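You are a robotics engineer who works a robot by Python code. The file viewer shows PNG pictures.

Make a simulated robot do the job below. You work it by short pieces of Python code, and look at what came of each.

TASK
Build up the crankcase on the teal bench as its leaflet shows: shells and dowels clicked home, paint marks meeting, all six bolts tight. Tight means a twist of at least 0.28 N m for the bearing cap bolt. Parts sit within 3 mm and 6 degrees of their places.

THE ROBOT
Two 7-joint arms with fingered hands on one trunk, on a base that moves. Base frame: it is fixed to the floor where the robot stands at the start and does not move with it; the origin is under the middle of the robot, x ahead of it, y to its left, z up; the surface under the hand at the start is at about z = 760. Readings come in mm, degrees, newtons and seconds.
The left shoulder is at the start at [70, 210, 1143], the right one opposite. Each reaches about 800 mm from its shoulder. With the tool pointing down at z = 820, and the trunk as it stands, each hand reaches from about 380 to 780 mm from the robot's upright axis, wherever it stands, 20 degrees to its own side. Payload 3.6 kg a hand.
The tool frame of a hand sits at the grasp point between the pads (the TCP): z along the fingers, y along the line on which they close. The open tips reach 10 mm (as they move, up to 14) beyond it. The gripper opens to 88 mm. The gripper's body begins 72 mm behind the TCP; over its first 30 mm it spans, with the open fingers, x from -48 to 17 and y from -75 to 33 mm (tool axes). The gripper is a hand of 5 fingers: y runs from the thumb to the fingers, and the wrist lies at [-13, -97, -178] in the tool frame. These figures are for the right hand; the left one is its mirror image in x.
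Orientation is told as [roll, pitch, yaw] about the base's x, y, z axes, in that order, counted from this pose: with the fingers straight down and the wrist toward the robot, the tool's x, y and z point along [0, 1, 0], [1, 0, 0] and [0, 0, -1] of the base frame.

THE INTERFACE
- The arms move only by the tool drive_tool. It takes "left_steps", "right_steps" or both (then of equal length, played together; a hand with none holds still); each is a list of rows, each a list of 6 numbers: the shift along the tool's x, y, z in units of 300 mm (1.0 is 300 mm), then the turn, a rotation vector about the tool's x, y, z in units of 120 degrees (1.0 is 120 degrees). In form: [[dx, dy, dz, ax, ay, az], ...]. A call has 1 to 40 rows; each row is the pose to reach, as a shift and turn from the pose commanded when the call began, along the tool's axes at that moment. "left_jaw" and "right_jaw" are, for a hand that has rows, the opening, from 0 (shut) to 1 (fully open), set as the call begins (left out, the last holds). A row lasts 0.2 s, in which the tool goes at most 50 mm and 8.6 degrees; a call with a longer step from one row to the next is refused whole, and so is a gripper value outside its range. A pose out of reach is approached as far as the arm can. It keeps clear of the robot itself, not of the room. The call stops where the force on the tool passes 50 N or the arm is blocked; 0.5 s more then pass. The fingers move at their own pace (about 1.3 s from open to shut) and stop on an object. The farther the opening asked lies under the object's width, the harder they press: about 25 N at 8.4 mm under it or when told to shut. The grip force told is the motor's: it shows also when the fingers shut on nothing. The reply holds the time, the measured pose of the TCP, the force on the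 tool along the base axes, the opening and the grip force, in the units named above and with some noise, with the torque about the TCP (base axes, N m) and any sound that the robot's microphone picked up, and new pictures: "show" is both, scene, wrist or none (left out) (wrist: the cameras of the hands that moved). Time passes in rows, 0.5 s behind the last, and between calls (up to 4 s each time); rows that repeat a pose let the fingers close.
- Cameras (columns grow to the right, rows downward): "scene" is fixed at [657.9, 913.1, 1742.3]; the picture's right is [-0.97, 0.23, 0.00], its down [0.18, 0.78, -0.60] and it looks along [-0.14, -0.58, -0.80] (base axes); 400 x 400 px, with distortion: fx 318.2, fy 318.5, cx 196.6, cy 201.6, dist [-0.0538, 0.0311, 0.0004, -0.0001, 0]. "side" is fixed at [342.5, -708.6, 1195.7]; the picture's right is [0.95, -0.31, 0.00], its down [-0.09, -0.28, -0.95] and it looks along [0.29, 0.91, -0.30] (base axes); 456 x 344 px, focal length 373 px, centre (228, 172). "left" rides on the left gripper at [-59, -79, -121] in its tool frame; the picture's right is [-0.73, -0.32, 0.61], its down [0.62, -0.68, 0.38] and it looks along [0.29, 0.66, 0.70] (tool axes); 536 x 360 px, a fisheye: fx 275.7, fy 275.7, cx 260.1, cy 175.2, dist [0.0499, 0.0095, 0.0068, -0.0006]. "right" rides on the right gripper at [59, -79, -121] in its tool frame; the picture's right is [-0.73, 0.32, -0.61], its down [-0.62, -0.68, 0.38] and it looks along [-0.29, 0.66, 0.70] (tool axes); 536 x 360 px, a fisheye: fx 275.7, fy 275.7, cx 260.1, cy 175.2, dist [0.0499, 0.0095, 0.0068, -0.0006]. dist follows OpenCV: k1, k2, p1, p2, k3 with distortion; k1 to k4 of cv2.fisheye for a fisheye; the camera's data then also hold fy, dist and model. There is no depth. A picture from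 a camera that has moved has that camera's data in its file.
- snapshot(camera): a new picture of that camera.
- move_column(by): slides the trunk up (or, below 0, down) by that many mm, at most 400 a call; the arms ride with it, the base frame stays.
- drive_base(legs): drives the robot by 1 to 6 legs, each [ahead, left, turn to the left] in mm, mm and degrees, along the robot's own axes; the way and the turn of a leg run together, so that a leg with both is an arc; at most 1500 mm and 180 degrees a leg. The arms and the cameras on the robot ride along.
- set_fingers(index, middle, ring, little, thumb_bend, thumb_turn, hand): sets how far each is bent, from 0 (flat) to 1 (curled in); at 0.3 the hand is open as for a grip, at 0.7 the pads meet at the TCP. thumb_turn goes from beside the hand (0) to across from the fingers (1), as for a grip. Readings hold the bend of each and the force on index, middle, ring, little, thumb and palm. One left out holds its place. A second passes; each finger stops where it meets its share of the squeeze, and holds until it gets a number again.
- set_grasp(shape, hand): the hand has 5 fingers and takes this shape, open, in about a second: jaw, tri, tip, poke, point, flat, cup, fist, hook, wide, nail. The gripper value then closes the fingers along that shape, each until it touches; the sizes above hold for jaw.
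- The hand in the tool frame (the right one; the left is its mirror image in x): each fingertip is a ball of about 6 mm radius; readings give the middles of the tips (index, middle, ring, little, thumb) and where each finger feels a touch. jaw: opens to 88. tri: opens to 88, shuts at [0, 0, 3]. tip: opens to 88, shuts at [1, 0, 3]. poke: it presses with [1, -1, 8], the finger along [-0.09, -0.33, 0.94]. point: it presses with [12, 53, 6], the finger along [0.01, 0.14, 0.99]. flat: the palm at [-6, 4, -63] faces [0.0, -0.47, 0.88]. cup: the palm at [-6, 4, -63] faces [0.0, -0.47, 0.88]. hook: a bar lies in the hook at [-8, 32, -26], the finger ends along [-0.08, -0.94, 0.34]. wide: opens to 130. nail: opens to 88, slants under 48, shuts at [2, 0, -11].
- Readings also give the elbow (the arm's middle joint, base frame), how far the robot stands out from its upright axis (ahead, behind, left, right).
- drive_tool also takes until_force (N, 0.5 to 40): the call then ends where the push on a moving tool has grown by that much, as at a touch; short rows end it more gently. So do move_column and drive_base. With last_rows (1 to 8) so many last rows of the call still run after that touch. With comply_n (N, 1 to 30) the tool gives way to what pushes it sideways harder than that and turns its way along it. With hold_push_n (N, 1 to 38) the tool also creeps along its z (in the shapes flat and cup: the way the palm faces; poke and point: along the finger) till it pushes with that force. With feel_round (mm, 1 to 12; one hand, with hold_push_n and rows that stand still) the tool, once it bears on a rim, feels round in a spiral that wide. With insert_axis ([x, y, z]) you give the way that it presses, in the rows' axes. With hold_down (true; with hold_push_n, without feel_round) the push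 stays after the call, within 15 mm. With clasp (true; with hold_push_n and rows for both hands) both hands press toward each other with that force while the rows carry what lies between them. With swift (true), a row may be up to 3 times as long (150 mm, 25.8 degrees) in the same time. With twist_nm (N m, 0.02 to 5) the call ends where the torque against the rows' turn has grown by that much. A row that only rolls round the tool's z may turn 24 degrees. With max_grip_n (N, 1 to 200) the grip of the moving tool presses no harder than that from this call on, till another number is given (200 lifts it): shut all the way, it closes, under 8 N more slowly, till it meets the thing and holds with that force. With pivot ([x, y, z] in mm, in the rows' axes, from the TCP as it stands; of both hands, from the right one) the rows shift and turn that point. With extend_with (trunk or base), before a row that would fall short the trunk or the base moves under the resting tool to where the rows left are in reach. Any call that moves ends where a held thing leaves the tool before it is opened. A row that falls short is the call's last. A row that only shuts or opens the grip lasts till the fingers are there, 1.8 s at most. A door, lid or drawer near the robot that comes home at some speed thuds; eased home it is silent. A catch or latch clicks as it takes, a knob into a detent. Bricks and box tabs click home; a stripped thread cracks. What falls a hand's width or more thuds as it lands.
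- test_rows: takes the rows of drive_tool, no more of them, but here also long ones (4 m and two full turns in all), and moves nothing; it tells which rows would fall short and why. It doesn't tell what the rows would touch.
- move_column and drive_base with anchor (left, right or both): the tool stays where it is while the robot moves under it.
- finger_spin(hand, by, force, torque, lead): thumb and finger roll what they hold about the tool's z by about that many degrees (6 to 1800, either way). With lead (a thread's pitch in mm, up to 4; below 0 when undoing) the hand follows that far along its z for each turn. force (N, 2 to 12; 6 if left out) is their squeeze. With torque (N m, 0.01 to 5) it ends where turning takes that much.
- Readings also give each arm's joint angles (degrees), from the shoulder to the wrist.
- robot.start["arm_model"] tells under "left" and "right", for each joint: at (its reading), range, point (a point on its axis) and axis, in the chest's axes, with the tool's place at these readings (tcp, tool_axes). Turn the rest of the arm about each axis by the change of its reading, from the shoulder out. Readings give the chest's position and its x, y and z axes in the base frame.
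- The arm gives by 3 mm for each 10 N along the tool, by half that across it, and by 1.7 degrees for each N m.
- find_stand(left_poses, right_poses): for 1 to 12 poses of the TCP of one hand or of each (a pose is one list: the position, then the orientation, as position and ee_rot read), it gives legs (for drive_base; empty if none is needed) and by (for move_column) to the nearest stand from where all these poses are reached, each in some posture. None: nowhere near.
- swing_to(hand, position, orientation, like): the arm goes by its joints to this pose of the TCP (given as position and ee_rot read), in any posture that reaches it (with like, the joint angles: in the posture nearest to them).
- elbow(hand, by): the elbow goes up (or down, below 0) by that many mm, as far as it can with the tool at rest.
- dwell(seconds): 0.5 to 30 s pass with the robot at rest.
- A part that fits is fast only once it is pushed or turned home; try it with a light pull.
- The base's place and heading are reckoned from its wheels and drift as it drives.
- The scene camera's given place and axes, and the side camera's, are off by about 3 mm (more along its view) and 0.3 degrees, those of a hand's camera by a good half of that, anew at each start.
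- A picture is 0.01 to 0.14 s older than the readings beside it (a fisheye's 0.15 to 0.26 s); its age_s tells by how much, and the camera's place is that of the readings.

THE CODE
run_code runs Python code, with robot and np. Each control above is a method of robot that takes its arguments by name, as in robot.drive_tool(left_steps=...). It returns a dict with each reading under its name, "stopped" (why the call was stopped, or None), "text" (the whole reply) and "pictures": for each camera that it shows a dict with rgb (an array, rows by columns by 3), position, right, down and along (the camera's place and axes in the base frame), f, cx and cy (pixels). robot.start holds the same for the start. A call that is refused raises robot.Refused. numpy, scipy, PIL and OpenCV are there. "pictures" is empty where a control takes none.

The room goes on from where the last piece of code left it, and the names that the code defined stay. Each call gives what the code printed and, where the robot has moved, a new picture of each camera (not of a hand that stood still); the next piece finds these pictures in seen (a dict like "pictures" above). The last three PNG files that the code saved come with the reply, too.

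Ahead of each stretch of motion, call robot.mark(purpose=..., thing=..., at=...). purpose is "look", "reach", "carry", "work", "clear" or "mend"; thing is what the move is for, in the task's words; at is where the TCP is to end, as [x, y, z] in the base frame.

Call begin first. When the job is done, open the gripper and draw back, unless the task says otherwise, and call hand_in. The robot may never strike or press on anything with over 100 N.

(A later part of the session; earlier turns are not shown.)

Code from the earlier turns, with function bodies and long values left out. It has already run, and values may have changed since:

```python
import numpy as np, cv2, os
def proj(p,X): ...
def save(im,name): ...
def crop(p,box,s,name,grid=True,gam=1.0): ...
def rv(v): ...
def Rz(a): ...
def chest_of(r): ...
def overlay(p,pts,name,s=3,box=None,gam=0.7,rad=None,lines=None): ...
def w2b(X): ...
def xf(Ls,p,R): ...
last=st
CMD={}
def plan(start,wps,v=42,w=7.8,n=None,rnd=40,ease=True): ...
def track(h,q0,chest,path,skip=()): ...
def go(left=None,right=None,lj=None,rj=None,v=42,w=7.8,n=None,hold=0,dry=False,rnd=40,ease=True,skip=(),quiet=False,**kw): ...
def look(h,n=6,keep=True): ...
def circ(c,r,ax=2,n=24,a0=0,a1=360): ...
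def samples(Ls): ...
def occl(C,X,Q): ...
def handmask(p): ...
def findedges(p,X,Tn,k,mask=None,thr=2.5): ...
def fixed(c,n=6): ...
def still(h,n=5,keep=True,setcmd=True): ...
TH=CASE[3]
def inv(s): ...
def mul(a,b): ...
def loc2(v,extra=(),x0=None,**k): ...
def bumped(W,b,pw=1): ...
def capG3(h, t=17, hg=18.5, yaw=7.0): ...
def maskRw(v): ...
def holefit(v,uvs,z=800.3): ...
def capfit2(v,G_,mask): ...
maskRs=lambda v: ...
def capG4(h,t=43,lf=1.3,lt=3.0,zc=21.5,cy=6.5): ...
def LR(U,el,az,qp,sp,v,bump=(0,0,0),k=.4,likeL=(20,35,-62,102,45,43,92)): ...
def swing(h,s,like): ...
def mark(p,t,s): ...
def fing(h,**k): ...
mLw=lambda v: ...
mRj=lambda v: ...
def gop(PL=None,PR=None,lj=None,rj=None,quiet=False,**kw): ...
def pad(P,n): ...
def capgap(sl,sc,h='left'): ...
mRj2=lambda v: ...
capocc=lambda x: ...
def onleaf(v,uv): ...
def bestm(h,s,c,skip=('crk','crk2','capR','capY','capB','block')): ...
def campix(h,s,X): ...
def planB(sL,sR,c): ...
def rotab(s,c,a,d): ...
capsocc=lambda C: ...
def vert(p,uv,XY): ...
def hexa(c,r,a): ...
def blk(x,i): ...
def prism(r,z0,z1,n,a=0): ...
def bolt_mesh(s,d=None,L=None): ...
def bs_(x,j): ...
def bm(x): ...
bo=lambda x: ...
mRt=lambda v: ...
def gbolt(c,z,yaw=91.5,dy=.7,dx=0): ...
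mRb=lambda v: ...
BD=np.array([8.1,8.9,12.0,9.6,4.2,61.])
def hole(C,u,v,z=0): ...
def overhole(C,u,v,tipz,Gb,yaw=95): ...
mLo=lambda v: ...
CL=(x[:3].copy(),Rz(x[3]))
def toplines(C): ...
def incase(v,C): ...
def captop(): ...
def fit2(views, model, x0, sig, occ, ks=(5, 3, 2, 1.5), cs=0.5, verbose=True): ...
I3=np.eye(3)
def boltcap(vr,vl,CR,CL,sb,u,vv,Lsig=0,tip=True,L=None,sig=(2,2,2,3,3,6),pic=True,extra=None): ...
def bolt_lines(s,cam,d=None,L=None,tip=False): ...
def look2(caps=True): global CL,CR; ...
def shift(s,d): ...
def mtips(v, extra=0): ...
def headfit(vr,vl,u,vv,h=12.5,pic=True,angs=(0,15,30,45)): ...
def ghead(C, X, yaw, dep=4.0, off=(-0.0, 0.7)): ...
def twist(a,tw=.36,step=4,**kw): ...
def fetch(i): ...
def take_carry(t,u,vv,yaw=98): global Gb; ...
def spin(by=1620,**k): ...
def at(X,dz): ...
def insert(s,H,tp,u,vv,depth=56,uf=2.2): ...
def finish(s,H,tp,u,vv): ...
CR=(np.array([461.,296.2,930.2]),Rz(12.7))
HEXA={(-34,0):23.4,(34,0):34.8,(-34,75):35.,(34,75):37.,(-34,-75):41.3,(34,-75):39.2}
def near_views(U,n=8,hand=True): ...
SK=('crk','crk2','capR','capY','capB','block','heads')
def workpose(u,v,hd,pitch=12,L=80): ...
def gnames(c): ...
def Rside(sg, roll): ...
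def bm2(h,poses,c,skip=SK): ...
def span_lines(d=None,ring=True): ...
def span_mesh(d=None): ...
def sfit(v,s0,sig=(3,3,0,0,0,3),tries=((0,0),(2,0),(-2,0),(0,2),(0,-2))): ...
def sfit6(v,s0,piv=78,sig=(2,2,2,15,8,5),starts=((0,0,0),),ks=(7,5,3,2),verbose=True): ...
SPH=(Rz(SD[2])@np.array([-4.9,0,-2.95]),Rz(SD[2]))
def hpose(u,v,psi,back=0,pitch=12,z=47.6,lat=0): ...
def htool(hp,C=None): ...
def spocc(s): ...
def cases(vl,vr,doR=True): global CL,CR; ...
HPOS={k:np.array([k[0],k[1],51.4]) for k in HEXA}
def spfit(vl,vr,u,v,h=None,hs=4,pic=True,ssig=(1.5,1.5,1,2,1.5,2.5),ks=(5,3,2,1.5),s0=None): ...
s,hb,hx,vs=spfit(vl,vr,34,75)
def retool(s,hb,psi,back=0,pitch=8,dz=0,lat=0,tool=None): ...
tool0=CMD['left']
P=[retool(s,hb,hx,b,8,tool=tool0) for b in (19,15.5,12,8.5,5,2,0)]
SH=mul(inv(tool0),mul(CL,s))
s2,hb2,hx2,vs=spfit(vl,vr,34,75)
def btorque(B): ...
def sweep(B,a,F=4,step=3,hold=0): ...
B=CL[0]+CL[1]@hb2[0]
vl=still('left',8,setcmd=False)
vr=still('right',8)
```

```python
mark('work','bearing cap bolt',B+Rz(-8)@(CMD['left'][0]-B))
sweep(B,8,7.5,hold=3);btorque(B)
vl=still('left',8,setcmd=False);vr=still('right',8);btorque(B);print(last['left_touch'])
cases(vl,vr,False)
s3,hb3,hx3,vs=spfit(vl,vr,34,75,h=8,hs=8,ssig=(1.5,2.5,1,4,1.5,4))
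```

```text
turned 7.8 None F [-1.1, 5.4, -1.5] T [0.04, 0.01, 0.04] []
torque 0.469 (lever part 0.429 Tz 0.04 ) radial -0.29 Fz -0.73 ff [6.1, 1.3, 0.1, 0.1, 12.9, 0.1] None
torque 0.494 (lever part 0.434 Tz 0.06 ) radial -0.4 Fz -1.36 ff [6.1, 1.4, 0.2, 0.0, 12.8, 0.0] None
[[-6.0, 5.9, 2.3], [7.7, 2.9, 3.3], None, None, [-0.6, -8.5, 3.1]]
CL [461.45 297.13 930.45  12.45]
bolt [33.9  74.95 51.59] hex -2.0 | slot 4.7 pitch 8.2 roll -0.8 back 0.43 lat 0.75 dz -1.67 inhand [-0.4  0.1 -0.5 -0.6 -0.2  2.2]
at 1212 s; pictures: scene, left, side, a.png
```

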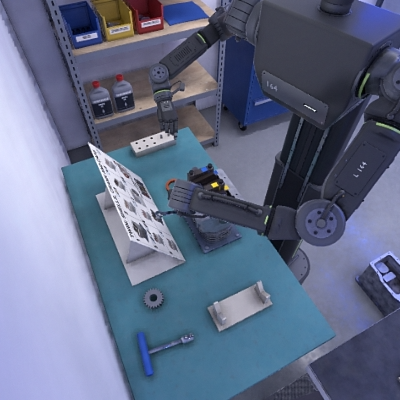

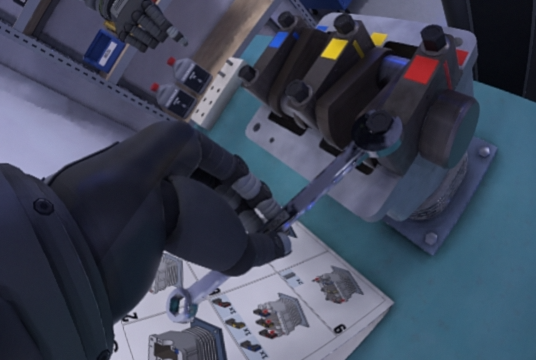

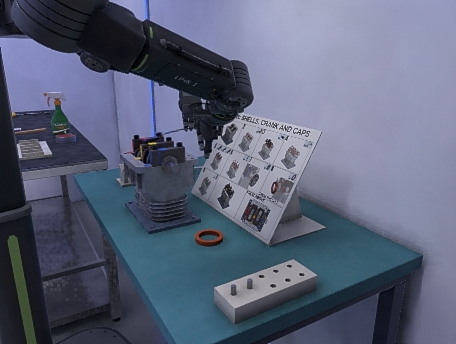

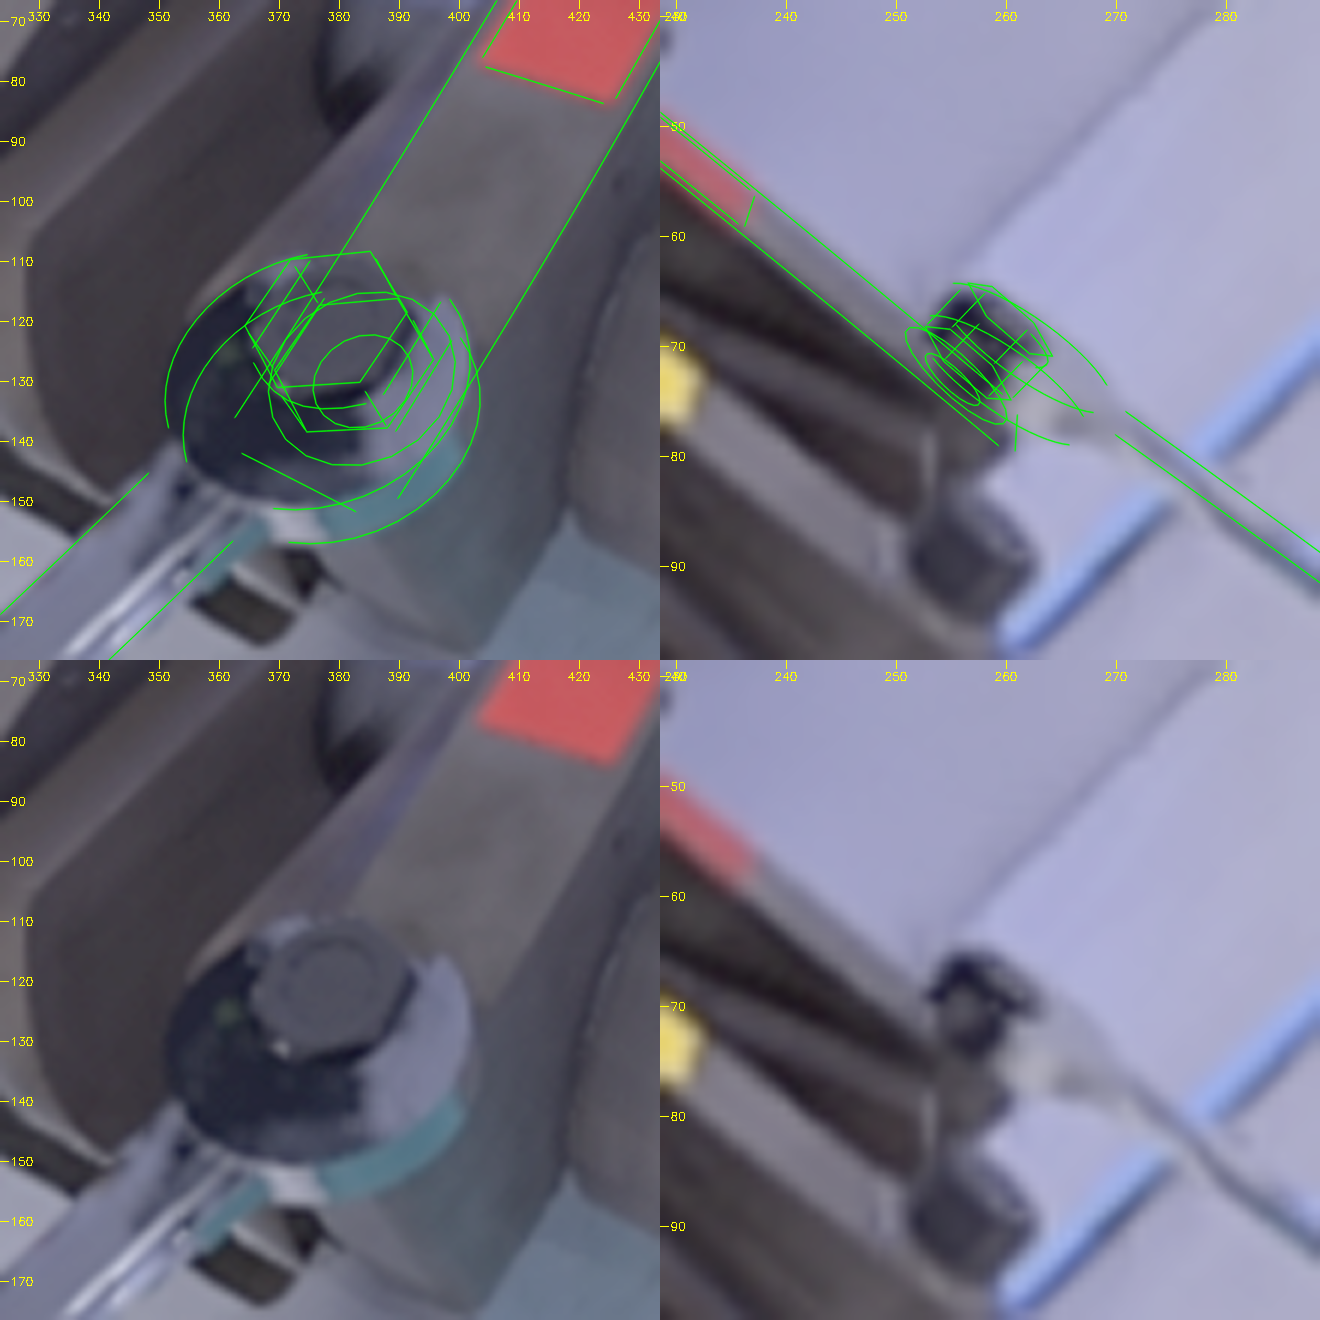

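```python
TORQ={(34,75):0.48}
Pp=(np.array([80,0,-3.]),I3);SH=mul(mul(mul(SH,Pp),(np.zeros(3),rv([0,-.6,0])@rv([-.6,0,0]))),inv(Pp))
def hop(B,nxt,pitch,unload=4.5,rise=12):
    c=CMD['left'];c1=(B+Rz(unload)@(c[0]-B),Rz(unload)@c[1]);H=mul(mul(c1,SH),SPH);ax=H[1][:,0]
    P=[c1,(c1[0]+7*ax,c1[1]),(c1[0]+17*ax,c1[1])];c2=(c1[0]+24*ax+[0,0,rise],c1[1])
    if nxt is None: return P,c2
    pre=htool(hpose(*nxt,HEXA[nxt],21,pitch,z=48.6))
    d=mul(mul(pre,SH),SPH)[1][:,0]
    P+=plan(P[-1],[c2,(pre[0]+4*d+[0,0,rise],pre[1]),pre],26,7.5,None,8,False)
    return P,pre
P,pre=hop(B,(-34,75),12)
print(len(P),track('left',last['left_joint angles'],chest_of(last),P,SK))
def mingap(P):
    # lowest gap between the spanner or the fingertips and the six heads
    g=1e9
    for a,b in zip(P[:-1],P[1:]):
        for f in (0,.25,.5,.75):
            t=(a[0]*(1-f)+b[0]*f,a[1]);s=mul(inv(CL),mul(t,SH));X=np.vstack([span_mesh().reshape(-1,3),[[x,y,-5.5] for x in range(15,170,4) for y in (-6,6)]])@s[1].T+s[0]
            tt=mul(inv(CL),t);Tp=np.array(last['left_fingertips'])@tt[1].T+tt[0]
            for k in HEXA:
                for Y,r in ((X,0),(Tp,7.5)):
                    d=np.hypot(np.maximum(0,np.hypot(*(Y[:,:2]-k).T)-8),np.maximum(0,Y[:,2]-51.5)).min()-r;g=min(g,d)
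    return round(g,1)
print(mingap(P[2:]))
```

```text
8 {'worst': (84, 'case', 0), 'jm': 13, 'err': np.float64(0.3), 'q': array([ 40.,  31., -73., 111.,  54., -60., -22.])}
2.3
at 1212 s; pictures: none, as the robot has not moved
```

```python
def tonext(B,nxt,pitch,**k):
    P,pre=hop(B,nxt,pitch,**k);g=mingap(P[3:]);print('gap',g);assert g>2
    mark('carry','spanner',pre);r=gop(PL=P)
    vl=still('left',8);vr=still('right',8);cases(vl,vr,False);print(last['left_finger forces'])
    return spfit(vl,vr,*nxt)
s,hb,hx,vs=tonext(B,(-34,75),12)
```

```text
gap 5.8
t 1213.6 stopped: stopped in row 8 (left hand): the held thing left the tool; the commanded pose is now the measured one
left pos [ 537.3  412.6 1009.9] bench [  99.4   98.9 1009.9] rot [4.3, 3.0, -75.8] F [0.8, -0.1, -0.8] T [0.0, 0.0, -0.01] w 0.2 gf 8.4 ff [0.0, 0.1, 0.1, 0.1, 0.0, 0.1] 
   q [46.5, 22.8, -73.3, 98.6, 68.5, -63.0, -40.8] clear 72.0 heads
   left joints allow a turn about the tool's z of : [130.0, -80.0]
   stopped in row 8 (left hand) : the held thing left the tool; the commanded pose is now the measured one
CL [461.91 297.55 930.55  12.41]
[0.1, 0.0, 0.1, 0.0, 0.1, 0.1]
bolt [-33.91  75.15  51.55] hex 37.1 | slot 21.4 pitch 13.3 roll 1.2 back 52.08 lat -10.86 dz 1.24 inhand [ 0.4 -2.8  0.3  1.7 -2.1 -0.5]
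at 1214 s; pictures: scene, left, side, a.png
```

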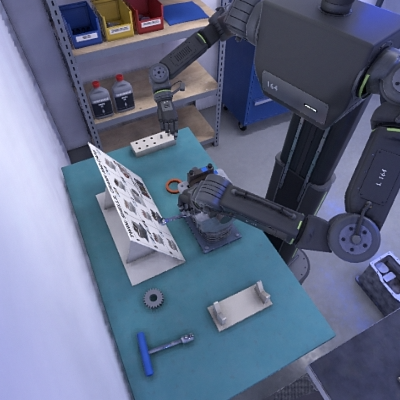

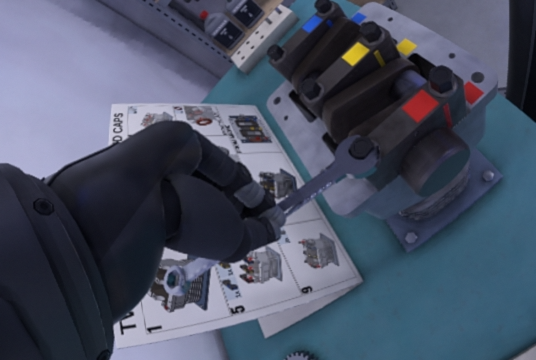

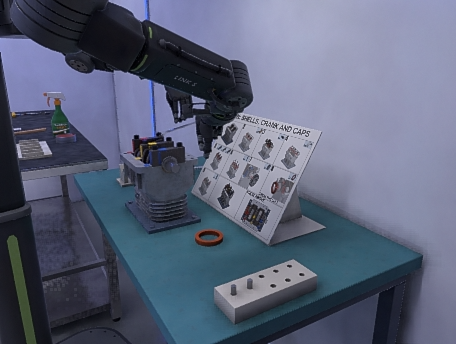

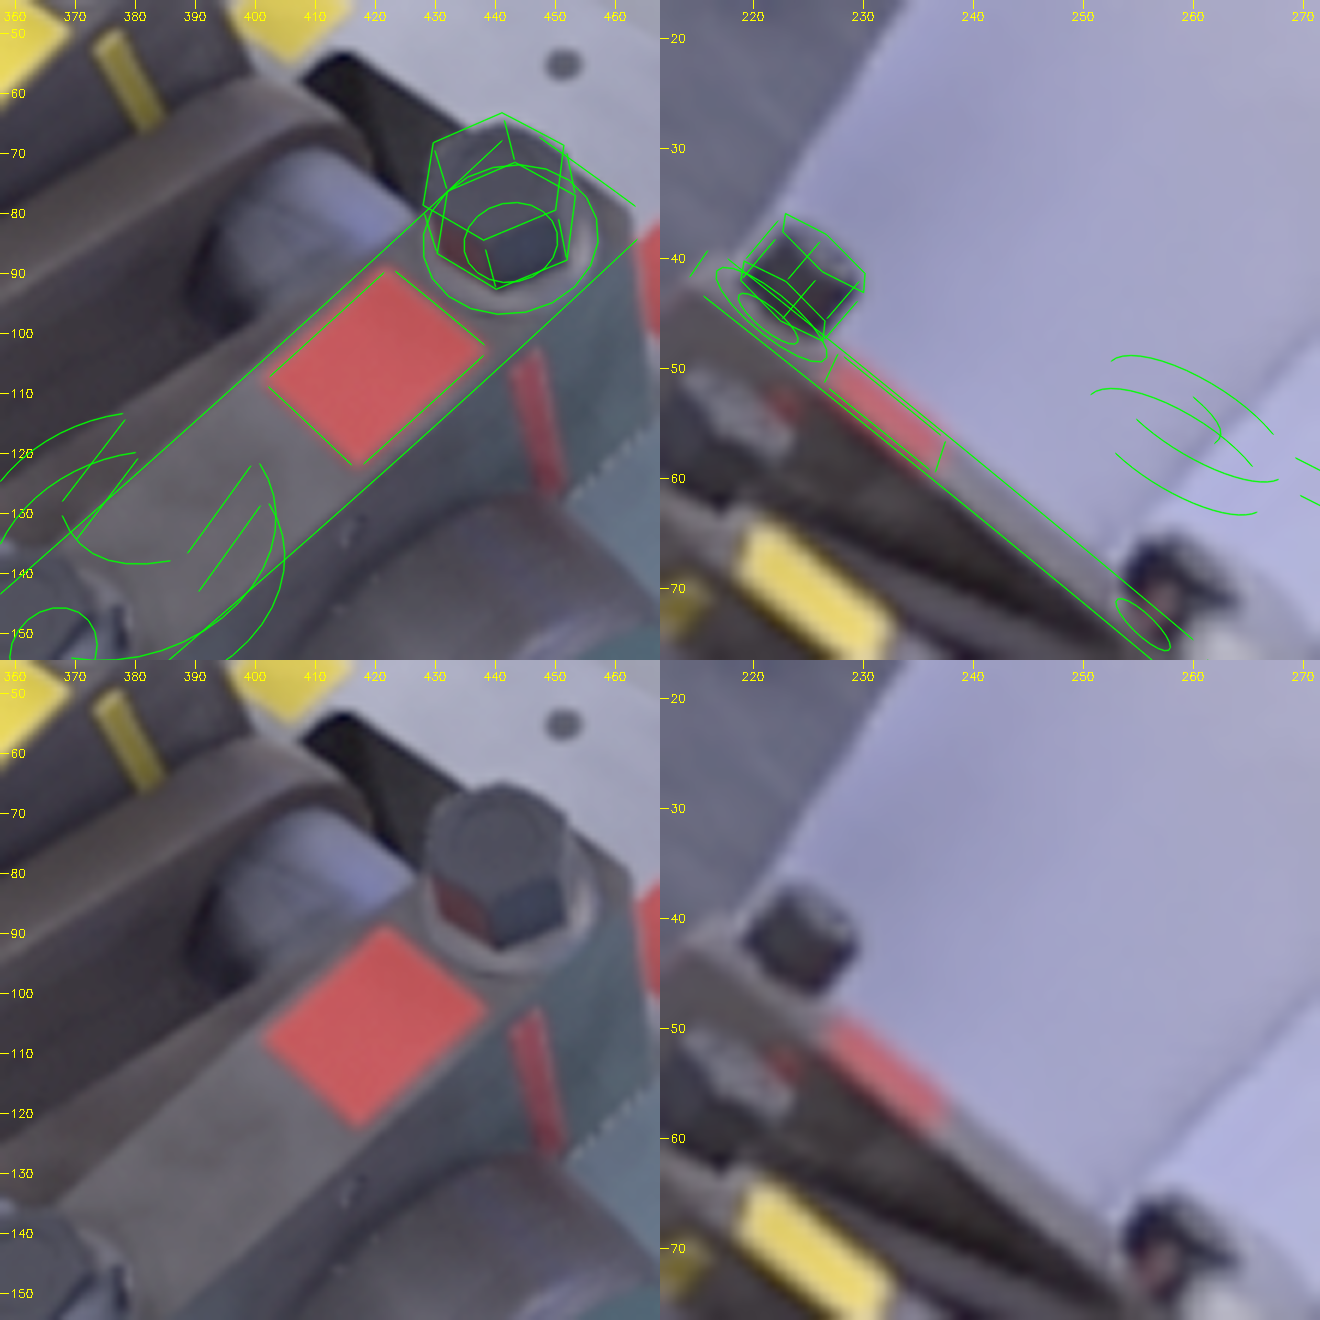

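```python
vl=look('left',8);vr=look('right',8)
crop(vl,(130,60,470,330),4,'a.png',gam=.6);crop(vr,(200,0,380,150),7,'b.png',gam=.7)
sd=fixed('side',8);crop(sd,(120,80,240,170),9,'c.png',gam=.7)
print({k:v for k,v in last.items() if k not in ('pictures','text') and 'right' not in k})
```

```text
{'stopped': None, 'clock': 1214.2, 'left_position': [536.0, 415.3, 1012.5], 'left_ee_rot': [4.4, 2.7, -76.1], 'left_force': [-0.8, 0.8, -0.3], 'left_mean force': [0.01, -0.36, 0.04], 'left_torque': [-0.03, 0.01, 0.0], 'left_gripper_width': 0.2, 'left_finger_force': 12.1, 'left_shape': 'jaw', 'left_bend': [0.7, 0.71, 0.71, 0.71, 0.7, 1.0], 'left_finger forces': [0.1, 0.0, 0.1, 0.0, 0.1, 0.1], 'left_fingertips': [[-6.2, 2.9, 4.0], [9.1, 3.1, 3.3], [22.9, 2.5, -0.1], [36.4, 4.0, -10.3], [0.6, -0.6, 0.8]], 'left_joint angles': [46.6, 22.6, -73.3, 98.3, 68.8, -63.0, -41.3], 'left_elbow': [274.9, 670.7, 1198.0], 'trunk travel left (down, up)': [-932.0, 8.0], 'robot x, y, heading': [164.1, 265.7, 28.3], 'stands out': [468.0, 267.0, 369.0, 544.0], 'chest position': [166.7, 265.7, 1394.9], 'chest axes': [[0.8805, 0.4741, -0.0007], [-0.4741, 0.8805, 0.0006], [0.001, -0.0002, 1.0]], '_dw': True}
at 1214 s; pictures: a.png, b.png, c.png
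```

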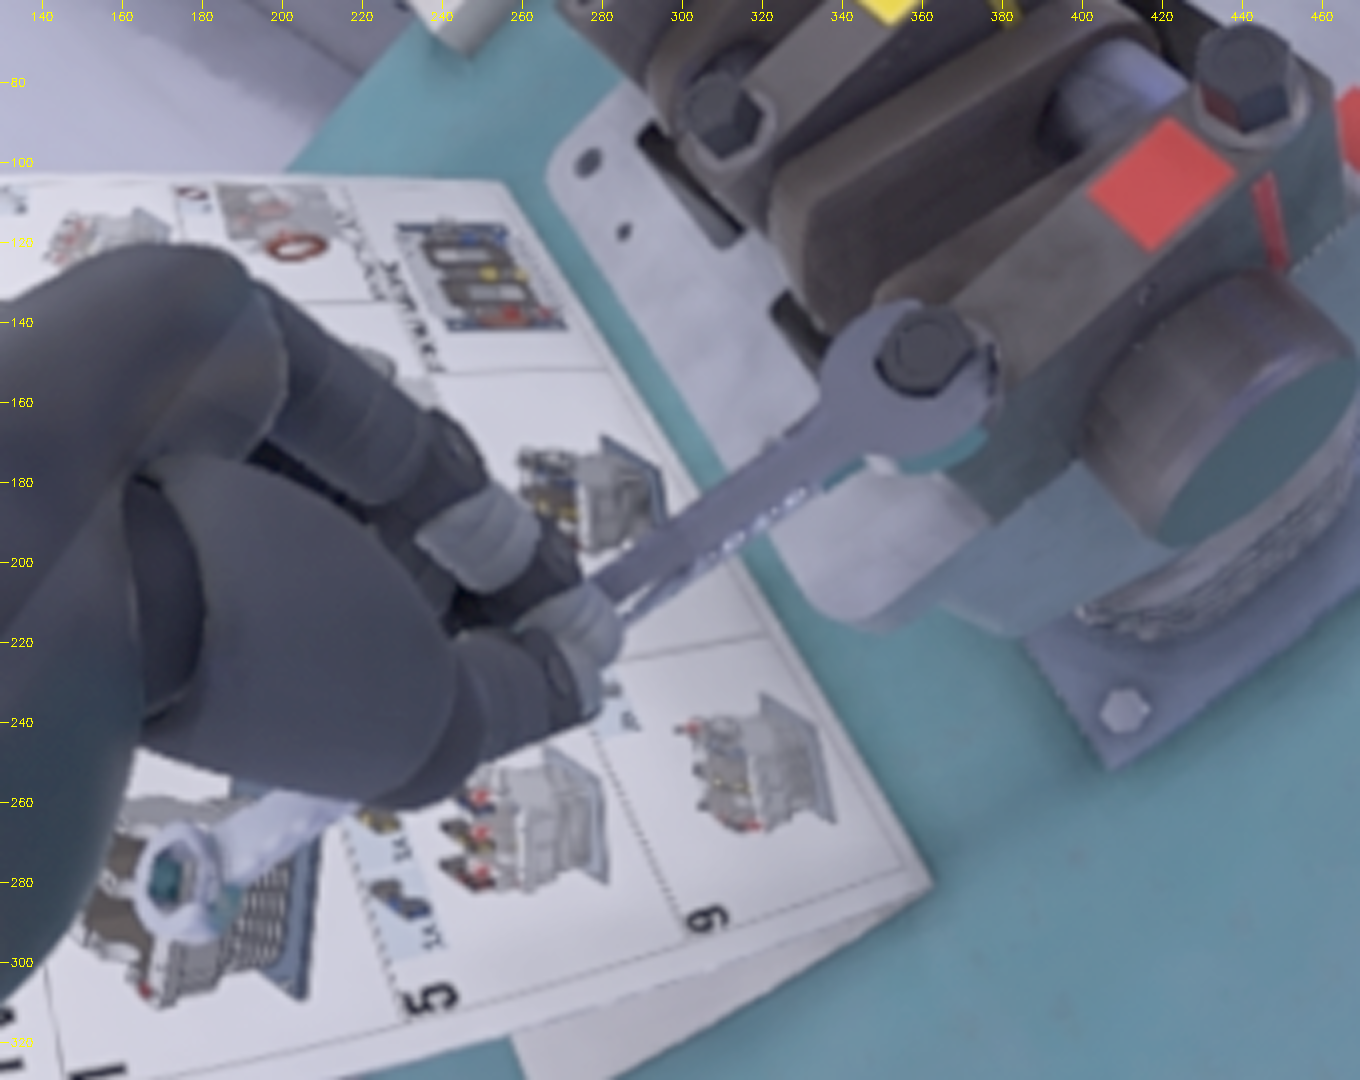

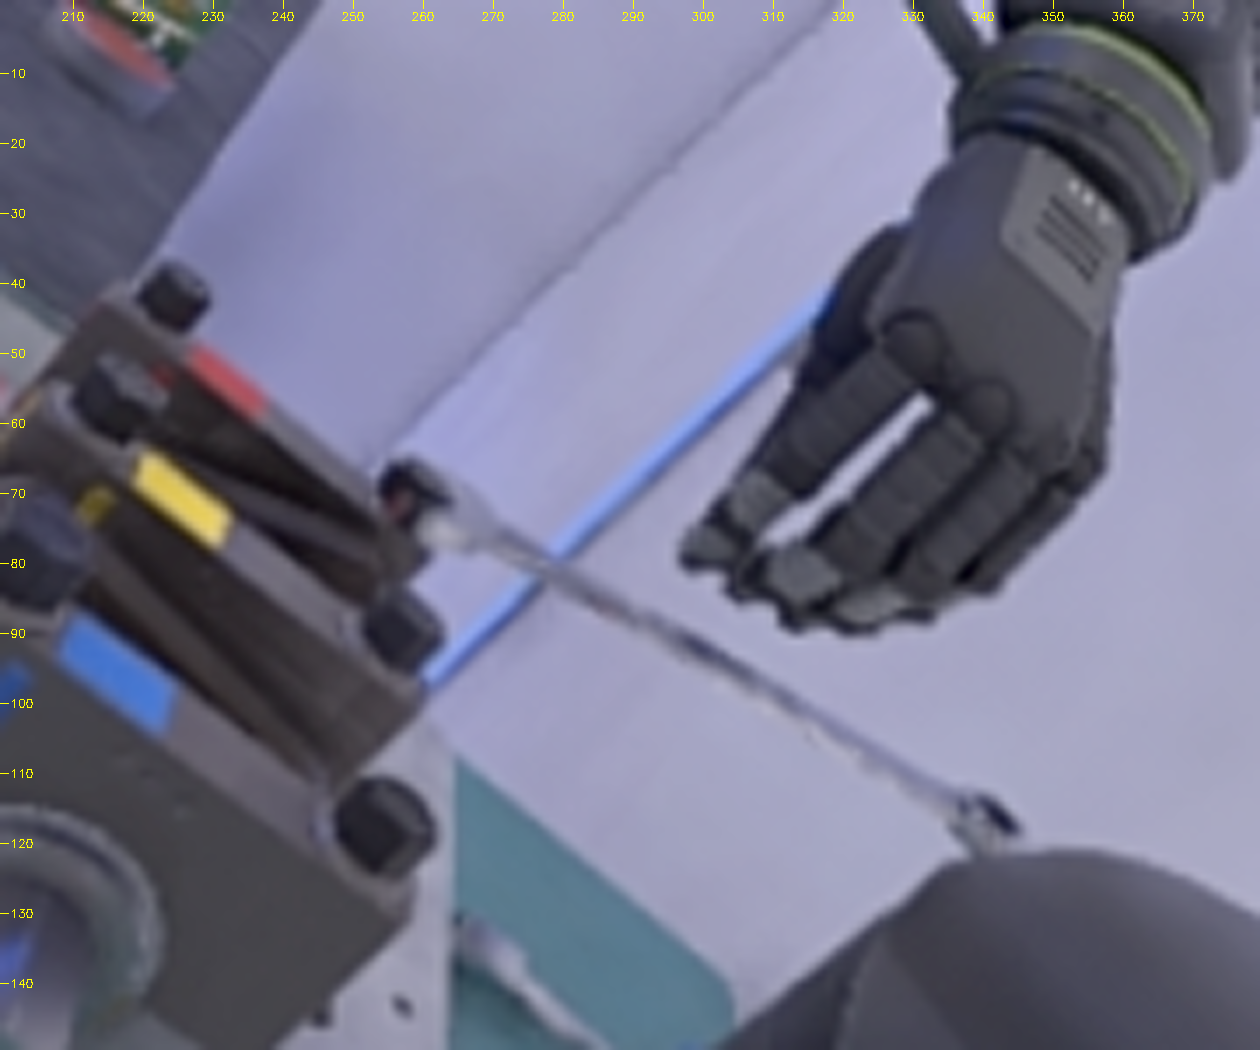

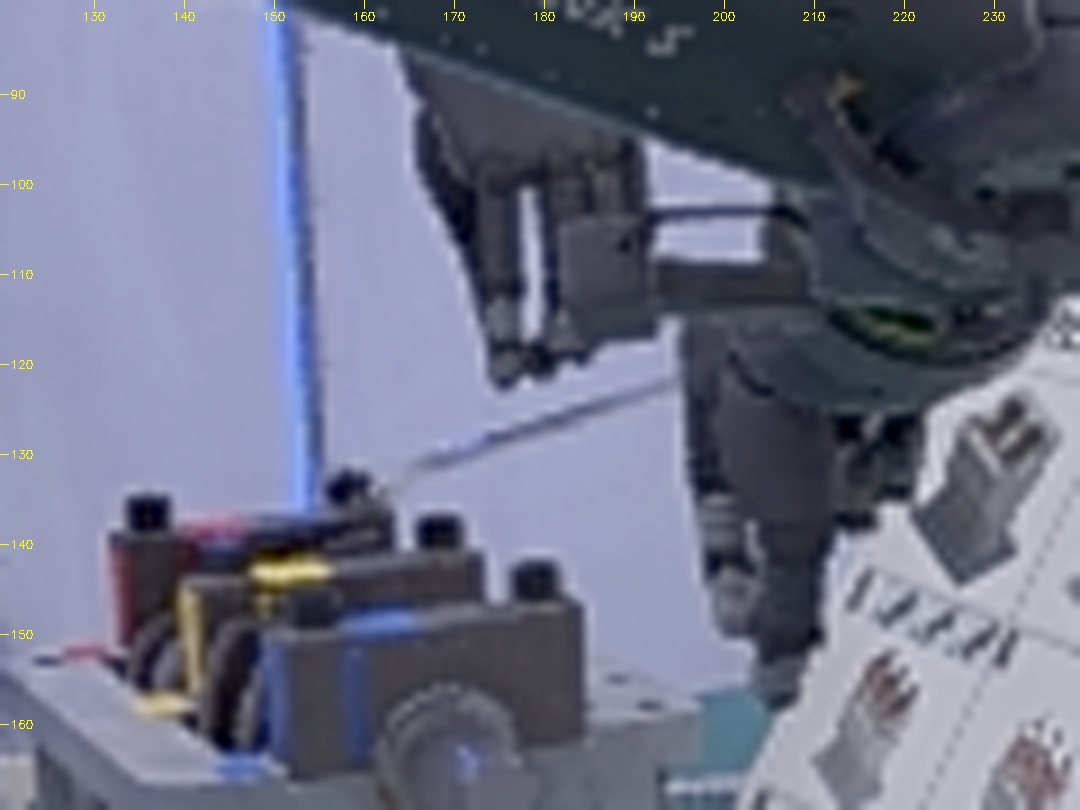

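```python
vl['fused']=CMD['left'];cases(vl,vr,False)
def spfit2(vl,vr,u,v,psis,pitch=8.3,dz=-1.5,pic=True):
    best=None
    for ps in psis:
        s0=mul(hpose(u,v,ps,.5,pitch,47.7+dz,.5),inv(SPH))
        global Pp
        o=spfit(vl,vr,u,v,h=ps,hs=6,pic=False,ssig=(1,3,3,3,2,2.5),s0=s0);s,hb,hx,vs=o
        sc=0
        for p in vs[:1]:
            X,Tn=samples(xf(span_lines(),*s));e,n,w=findedges(p,X,Tn,1.5,p['mask']);w=w*~occl(p['position'],X,spocc(s));sc+=(w*np.exp(-(((proj(p,X)-e)*n).sum(1)/.6)**2)).sum()
        print('   score',round(sc,1))
        if best is None or sc>best[0]: best=(sc,s,hx)
    return spfit(vl,vr,u,v,h=best[2],hs=6,pic=pic,ssig=(1,1,1,2,1,1),s0=best[1],ks=(3,2,1.5))
s4,hb4,hx4,vs=spfit2(vl,vr,34,75,(12,18,24,30))
L=[np.array([s4[0]+s4[1]@[x,y,-1.2] for x in np.linspace(17,150,20)]) for y in (-6,6)]+xf([circ([160,0,2],10.5)],*s4)
overlay(vs[0],None,'b.png',4,(130,60,470,330),gam=.6,lines=L);overlay(vs[1],None,'c.png',7,(200,0,380,150),gam=.7,lines=L);
```

```text
CL [462.21 297.65 931.05  12.59]
bolt [34.44 74.92 51.88] hex 10.2 | slot 13.0 pitch 9.4 roll 0.8 back 0.73 lat 0.79 dz -1.08 inhand [ 0.6  1.8  2.1  1.2 -0.9  1. ]
   score 55.3
bolt [34.46 75.   51.87] hex 15.7 | slot 16.0 pitch 9.5 roll -1.3 back 0.65 lat 0.29 dz -1.53 inhand [ 0.7 -3.2  2.6 -1.3 -1.6 -2. ]
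   score 64.9
bolt [34.37 74.92 51.85] hex 21.0 | slot 24.6 pitch 6.8 roll -2.8 back 0.51 lat -0.62 dz -1.56 inhand [ 0.6 -0.3 -1.  -3.   0.8  0.6]
   score 49.9
bolt [34.35 74.89 51.84] hex 25.0 | slot 30.0 pitch 6.3 roll -3.6 back 0.52 lat -1.14 dz -1.62 inhand [ 0.7 -1.8 -1.5 -4.   1.  -0. ]
   score 41.6
bolt [34.52 74.93 51.86] hex 11.0 | slot 16.0 pitch 9.6 roll -1.5 back 0.73 lat 0.31 dz -1.57 inhand [ 0.1 -0.   0.2 -0.2 -0.1 -0. ]
at 1214 s; pictures: a.png, b.png, c.png
```

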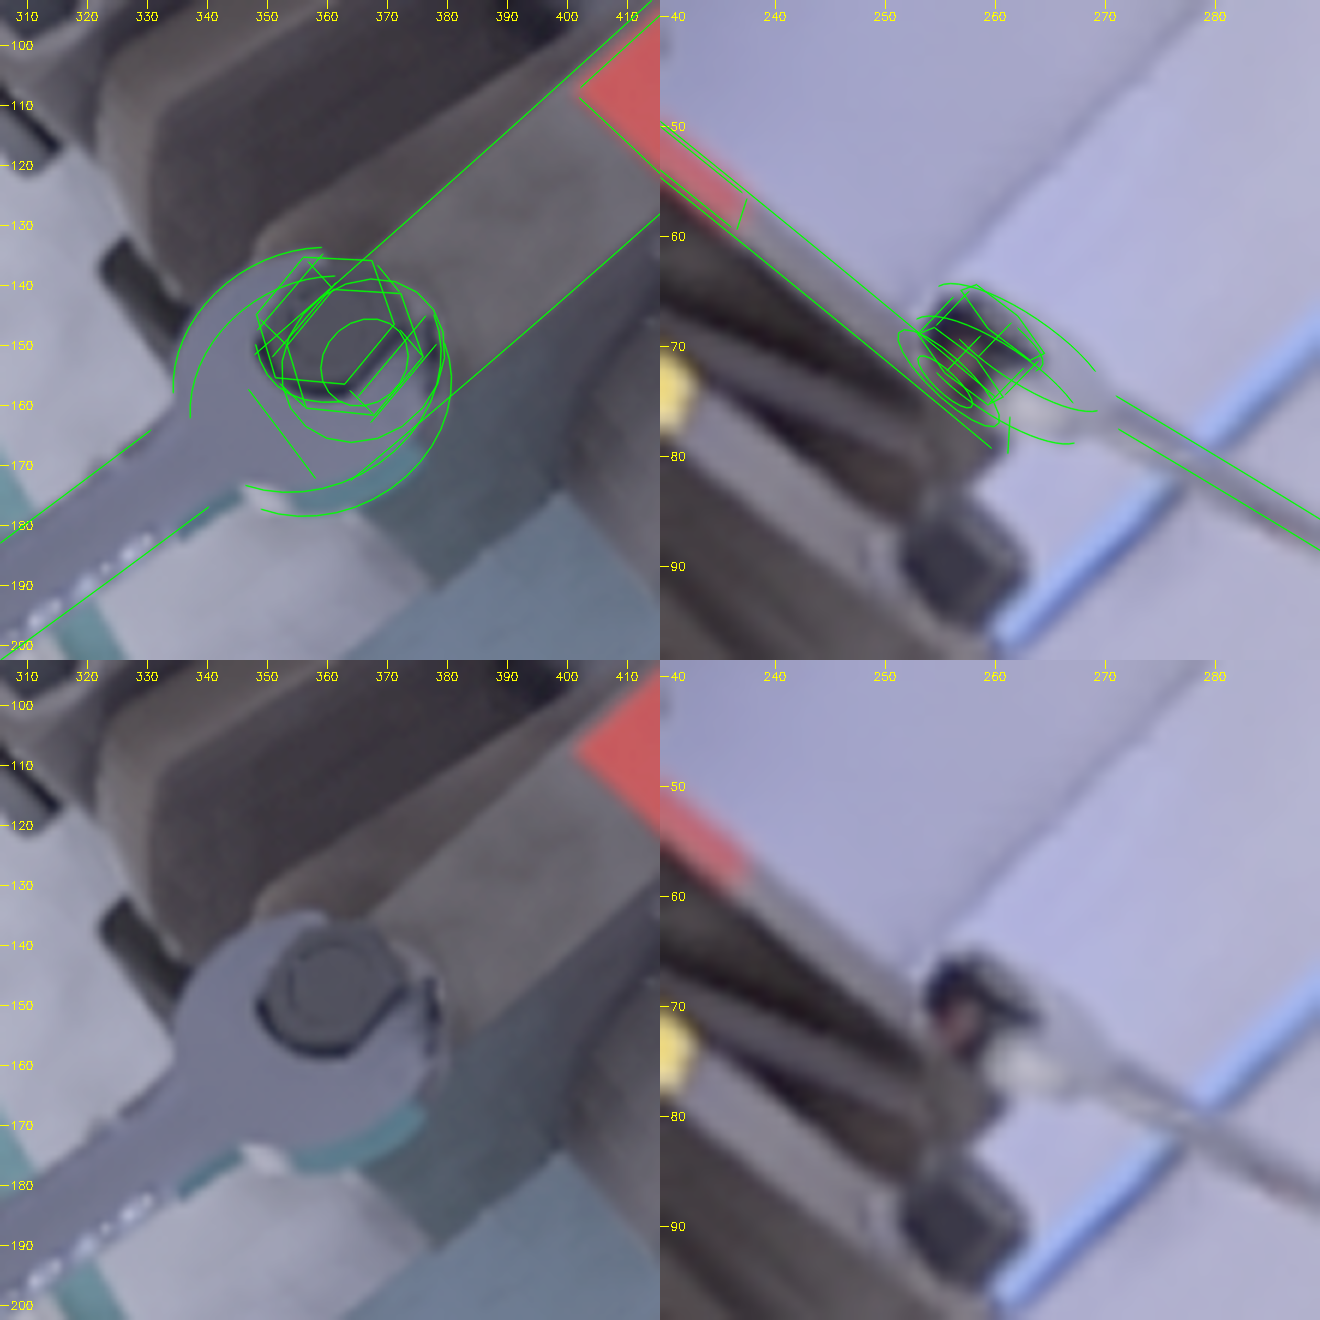

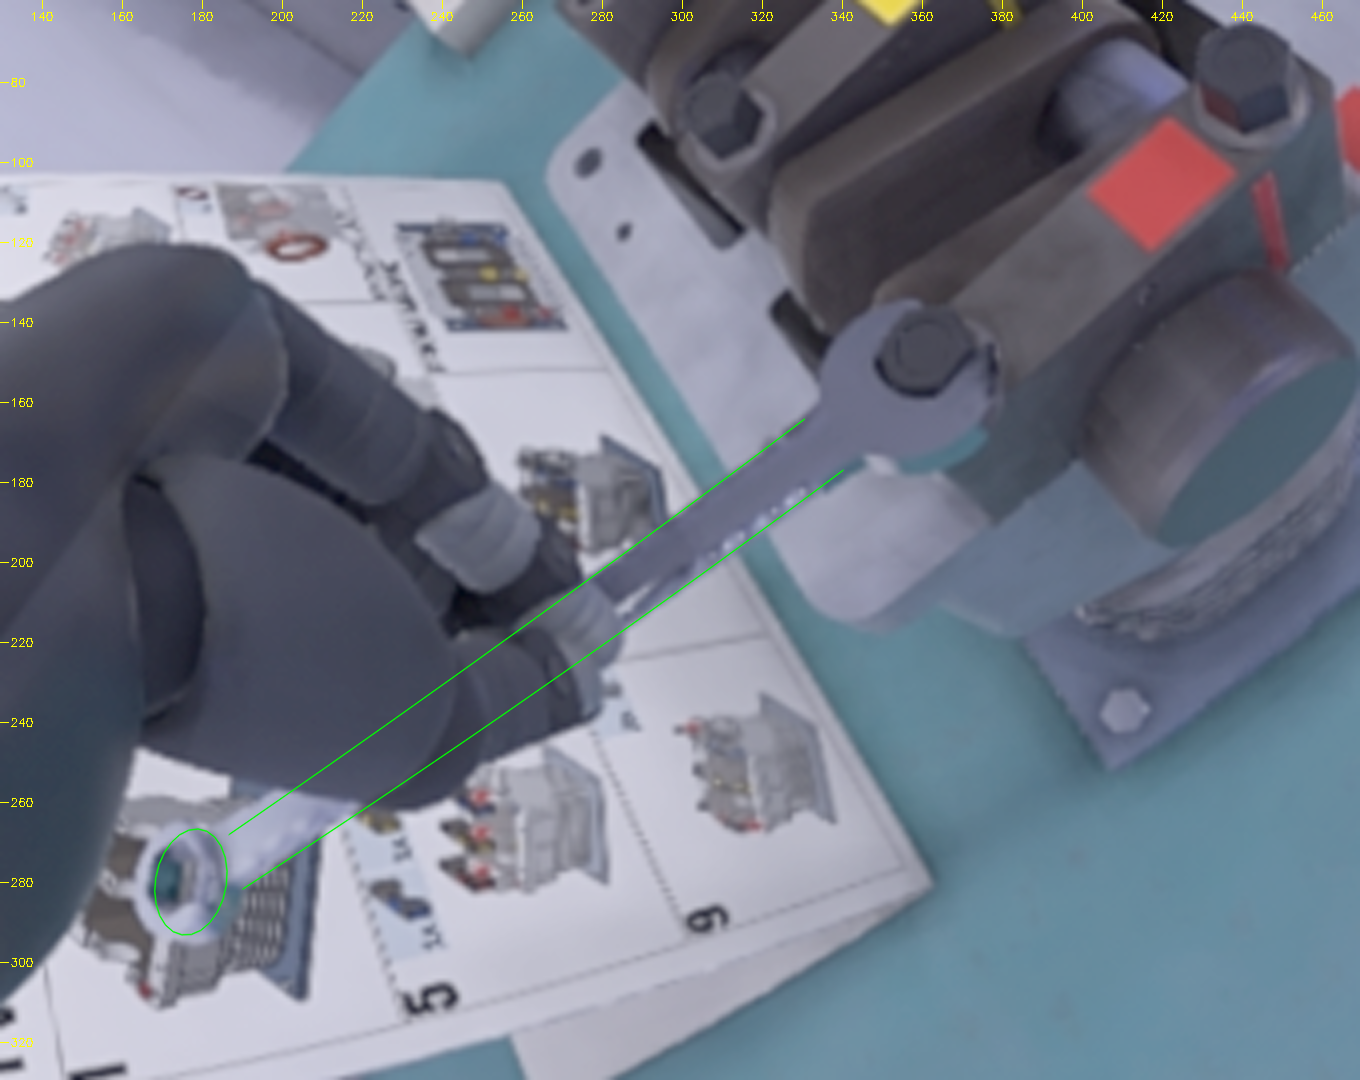

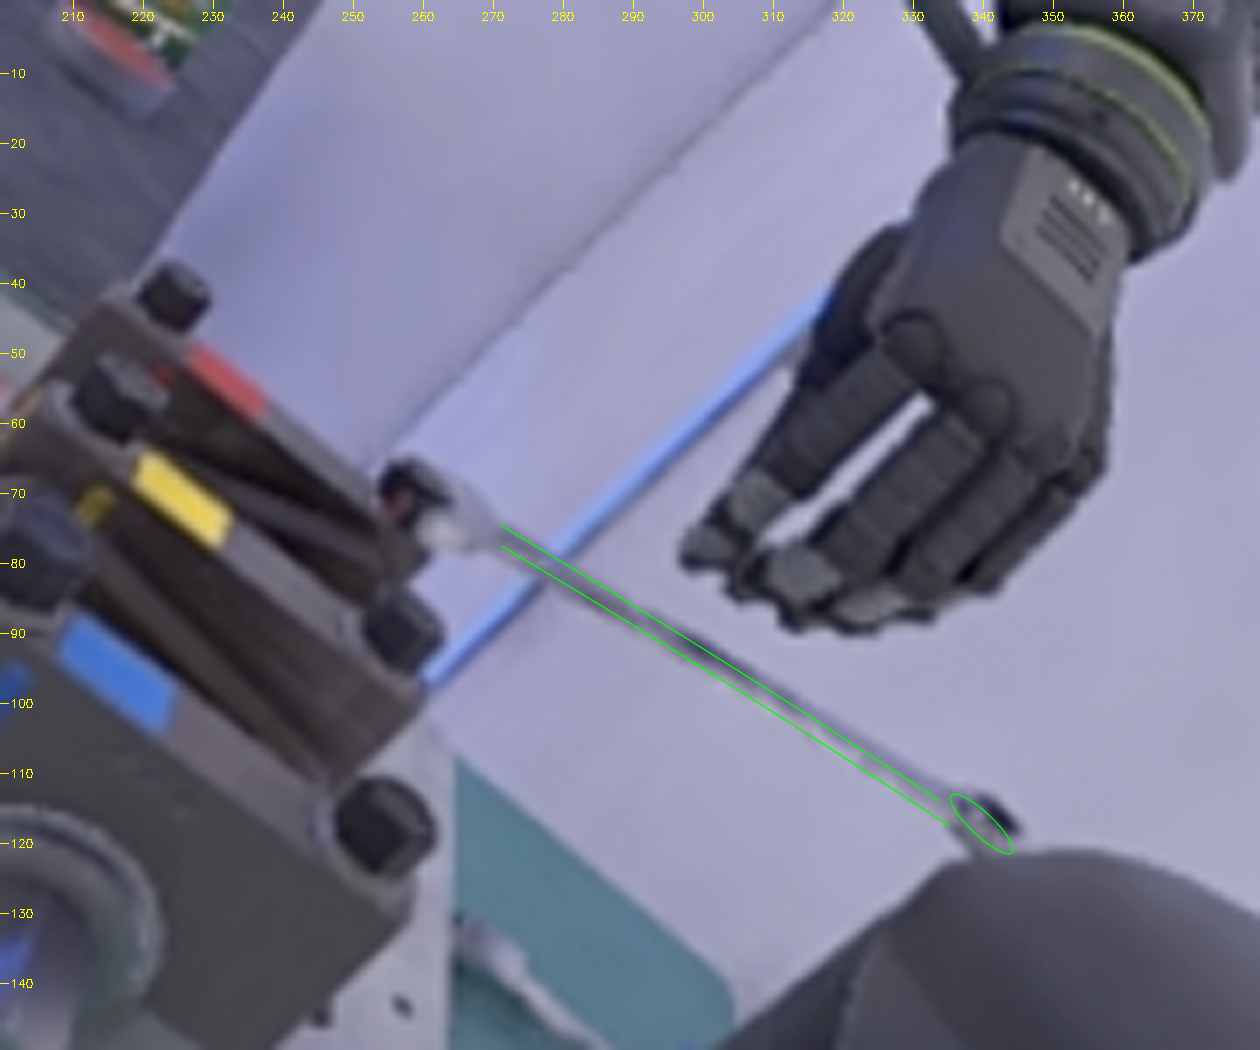

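```python
print(BD,SH[0])
sw=mul(CL,s4);g=mul(sw,inv(SH));print(w2b(g[0]),w2b(CMD['left'][0]))
mark('mend','spanner',g)
c=CMD['left']
go(left=[(g[0]-g[1][:,2]*17,g[1])],lj=.3,v=8,w=5,ease=False,quiet=True)
gop(PL=[(g[0]-g[1][:,2]*k,g[1]) for k in (10,4,0)])
vl=still('left',8);vr=still('right',8);cases(vl,vr,False)
s5,hb5,hx5,vs=spfit(vl,vr,34,75,h=14,hs=6,ssig=(1,1,1,2,1,1),s0=s4,ks=(4,3,2,1.5))
now=mul(inv(vl['fused']),mul(CL,s5));print('shank at grip, now/wanted',(now[0]+now[1]@[80,0,-3]).round(1),(SH[0]+SH[1]@[80,0,-3]).round(1),last['left_fingertips'])
crop(vl,(130,60,470,330),4,'b.png',gam=.6);crop(vr,(200,0,380,150),7,'c.png',gam=.7);
```

```text
[ 8.1  8.9 12.   9.6  4.2 58.8] [-79.08815096   9.06147429   7.83201348]
[119.2576864   82.23401603 994.5676662 ] [  99.04355842  100.06123386 1012.5487805 ]
t 1216.5 stopped: None
left pos [559.6 398.9 993.5] bench [118.2  80.7 993.5] rot [4.1, 1.0, -81.9] F [0.9, 0.2, -0.1] T [0.01, 0.02, 0.0] w 23.9 gf 0.0 ff [0.0, 0.0, 0.1, 0.0, 0.1, 0.0] 
   q [47.1, 16.9, -73.3, 87.3, 74.8, -62.6, -53.6] clear 73.0 heads
   left joints allow a turn about the tool's z of : [100.0, -110.0]
CL [460.92 297.42 930.33  12.44]
bolt [34.14 74.92 51.54] hex 13.9 | slot 15.8 pitch 10.2 roll -0.4 back 1.07 lat 0.35 dz -1.56 inhand [-0.1 -0.1  0.2  1.1 -0.3 -0.2]
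shank at grip, now/wanted [-0.7 -0.1  2.1] [ 0.3 -0.3  2.7] [[-4.6, 19.0, 2.8], [8.7, 19.2, 4.2], [24.4, 20.4, -0.3], [36.2, 20.6, -9.7], [-0.3, -20.2, 3.4]]
at 1217 s; pictures: scene, left, side, a.png, b.png, c.png
```

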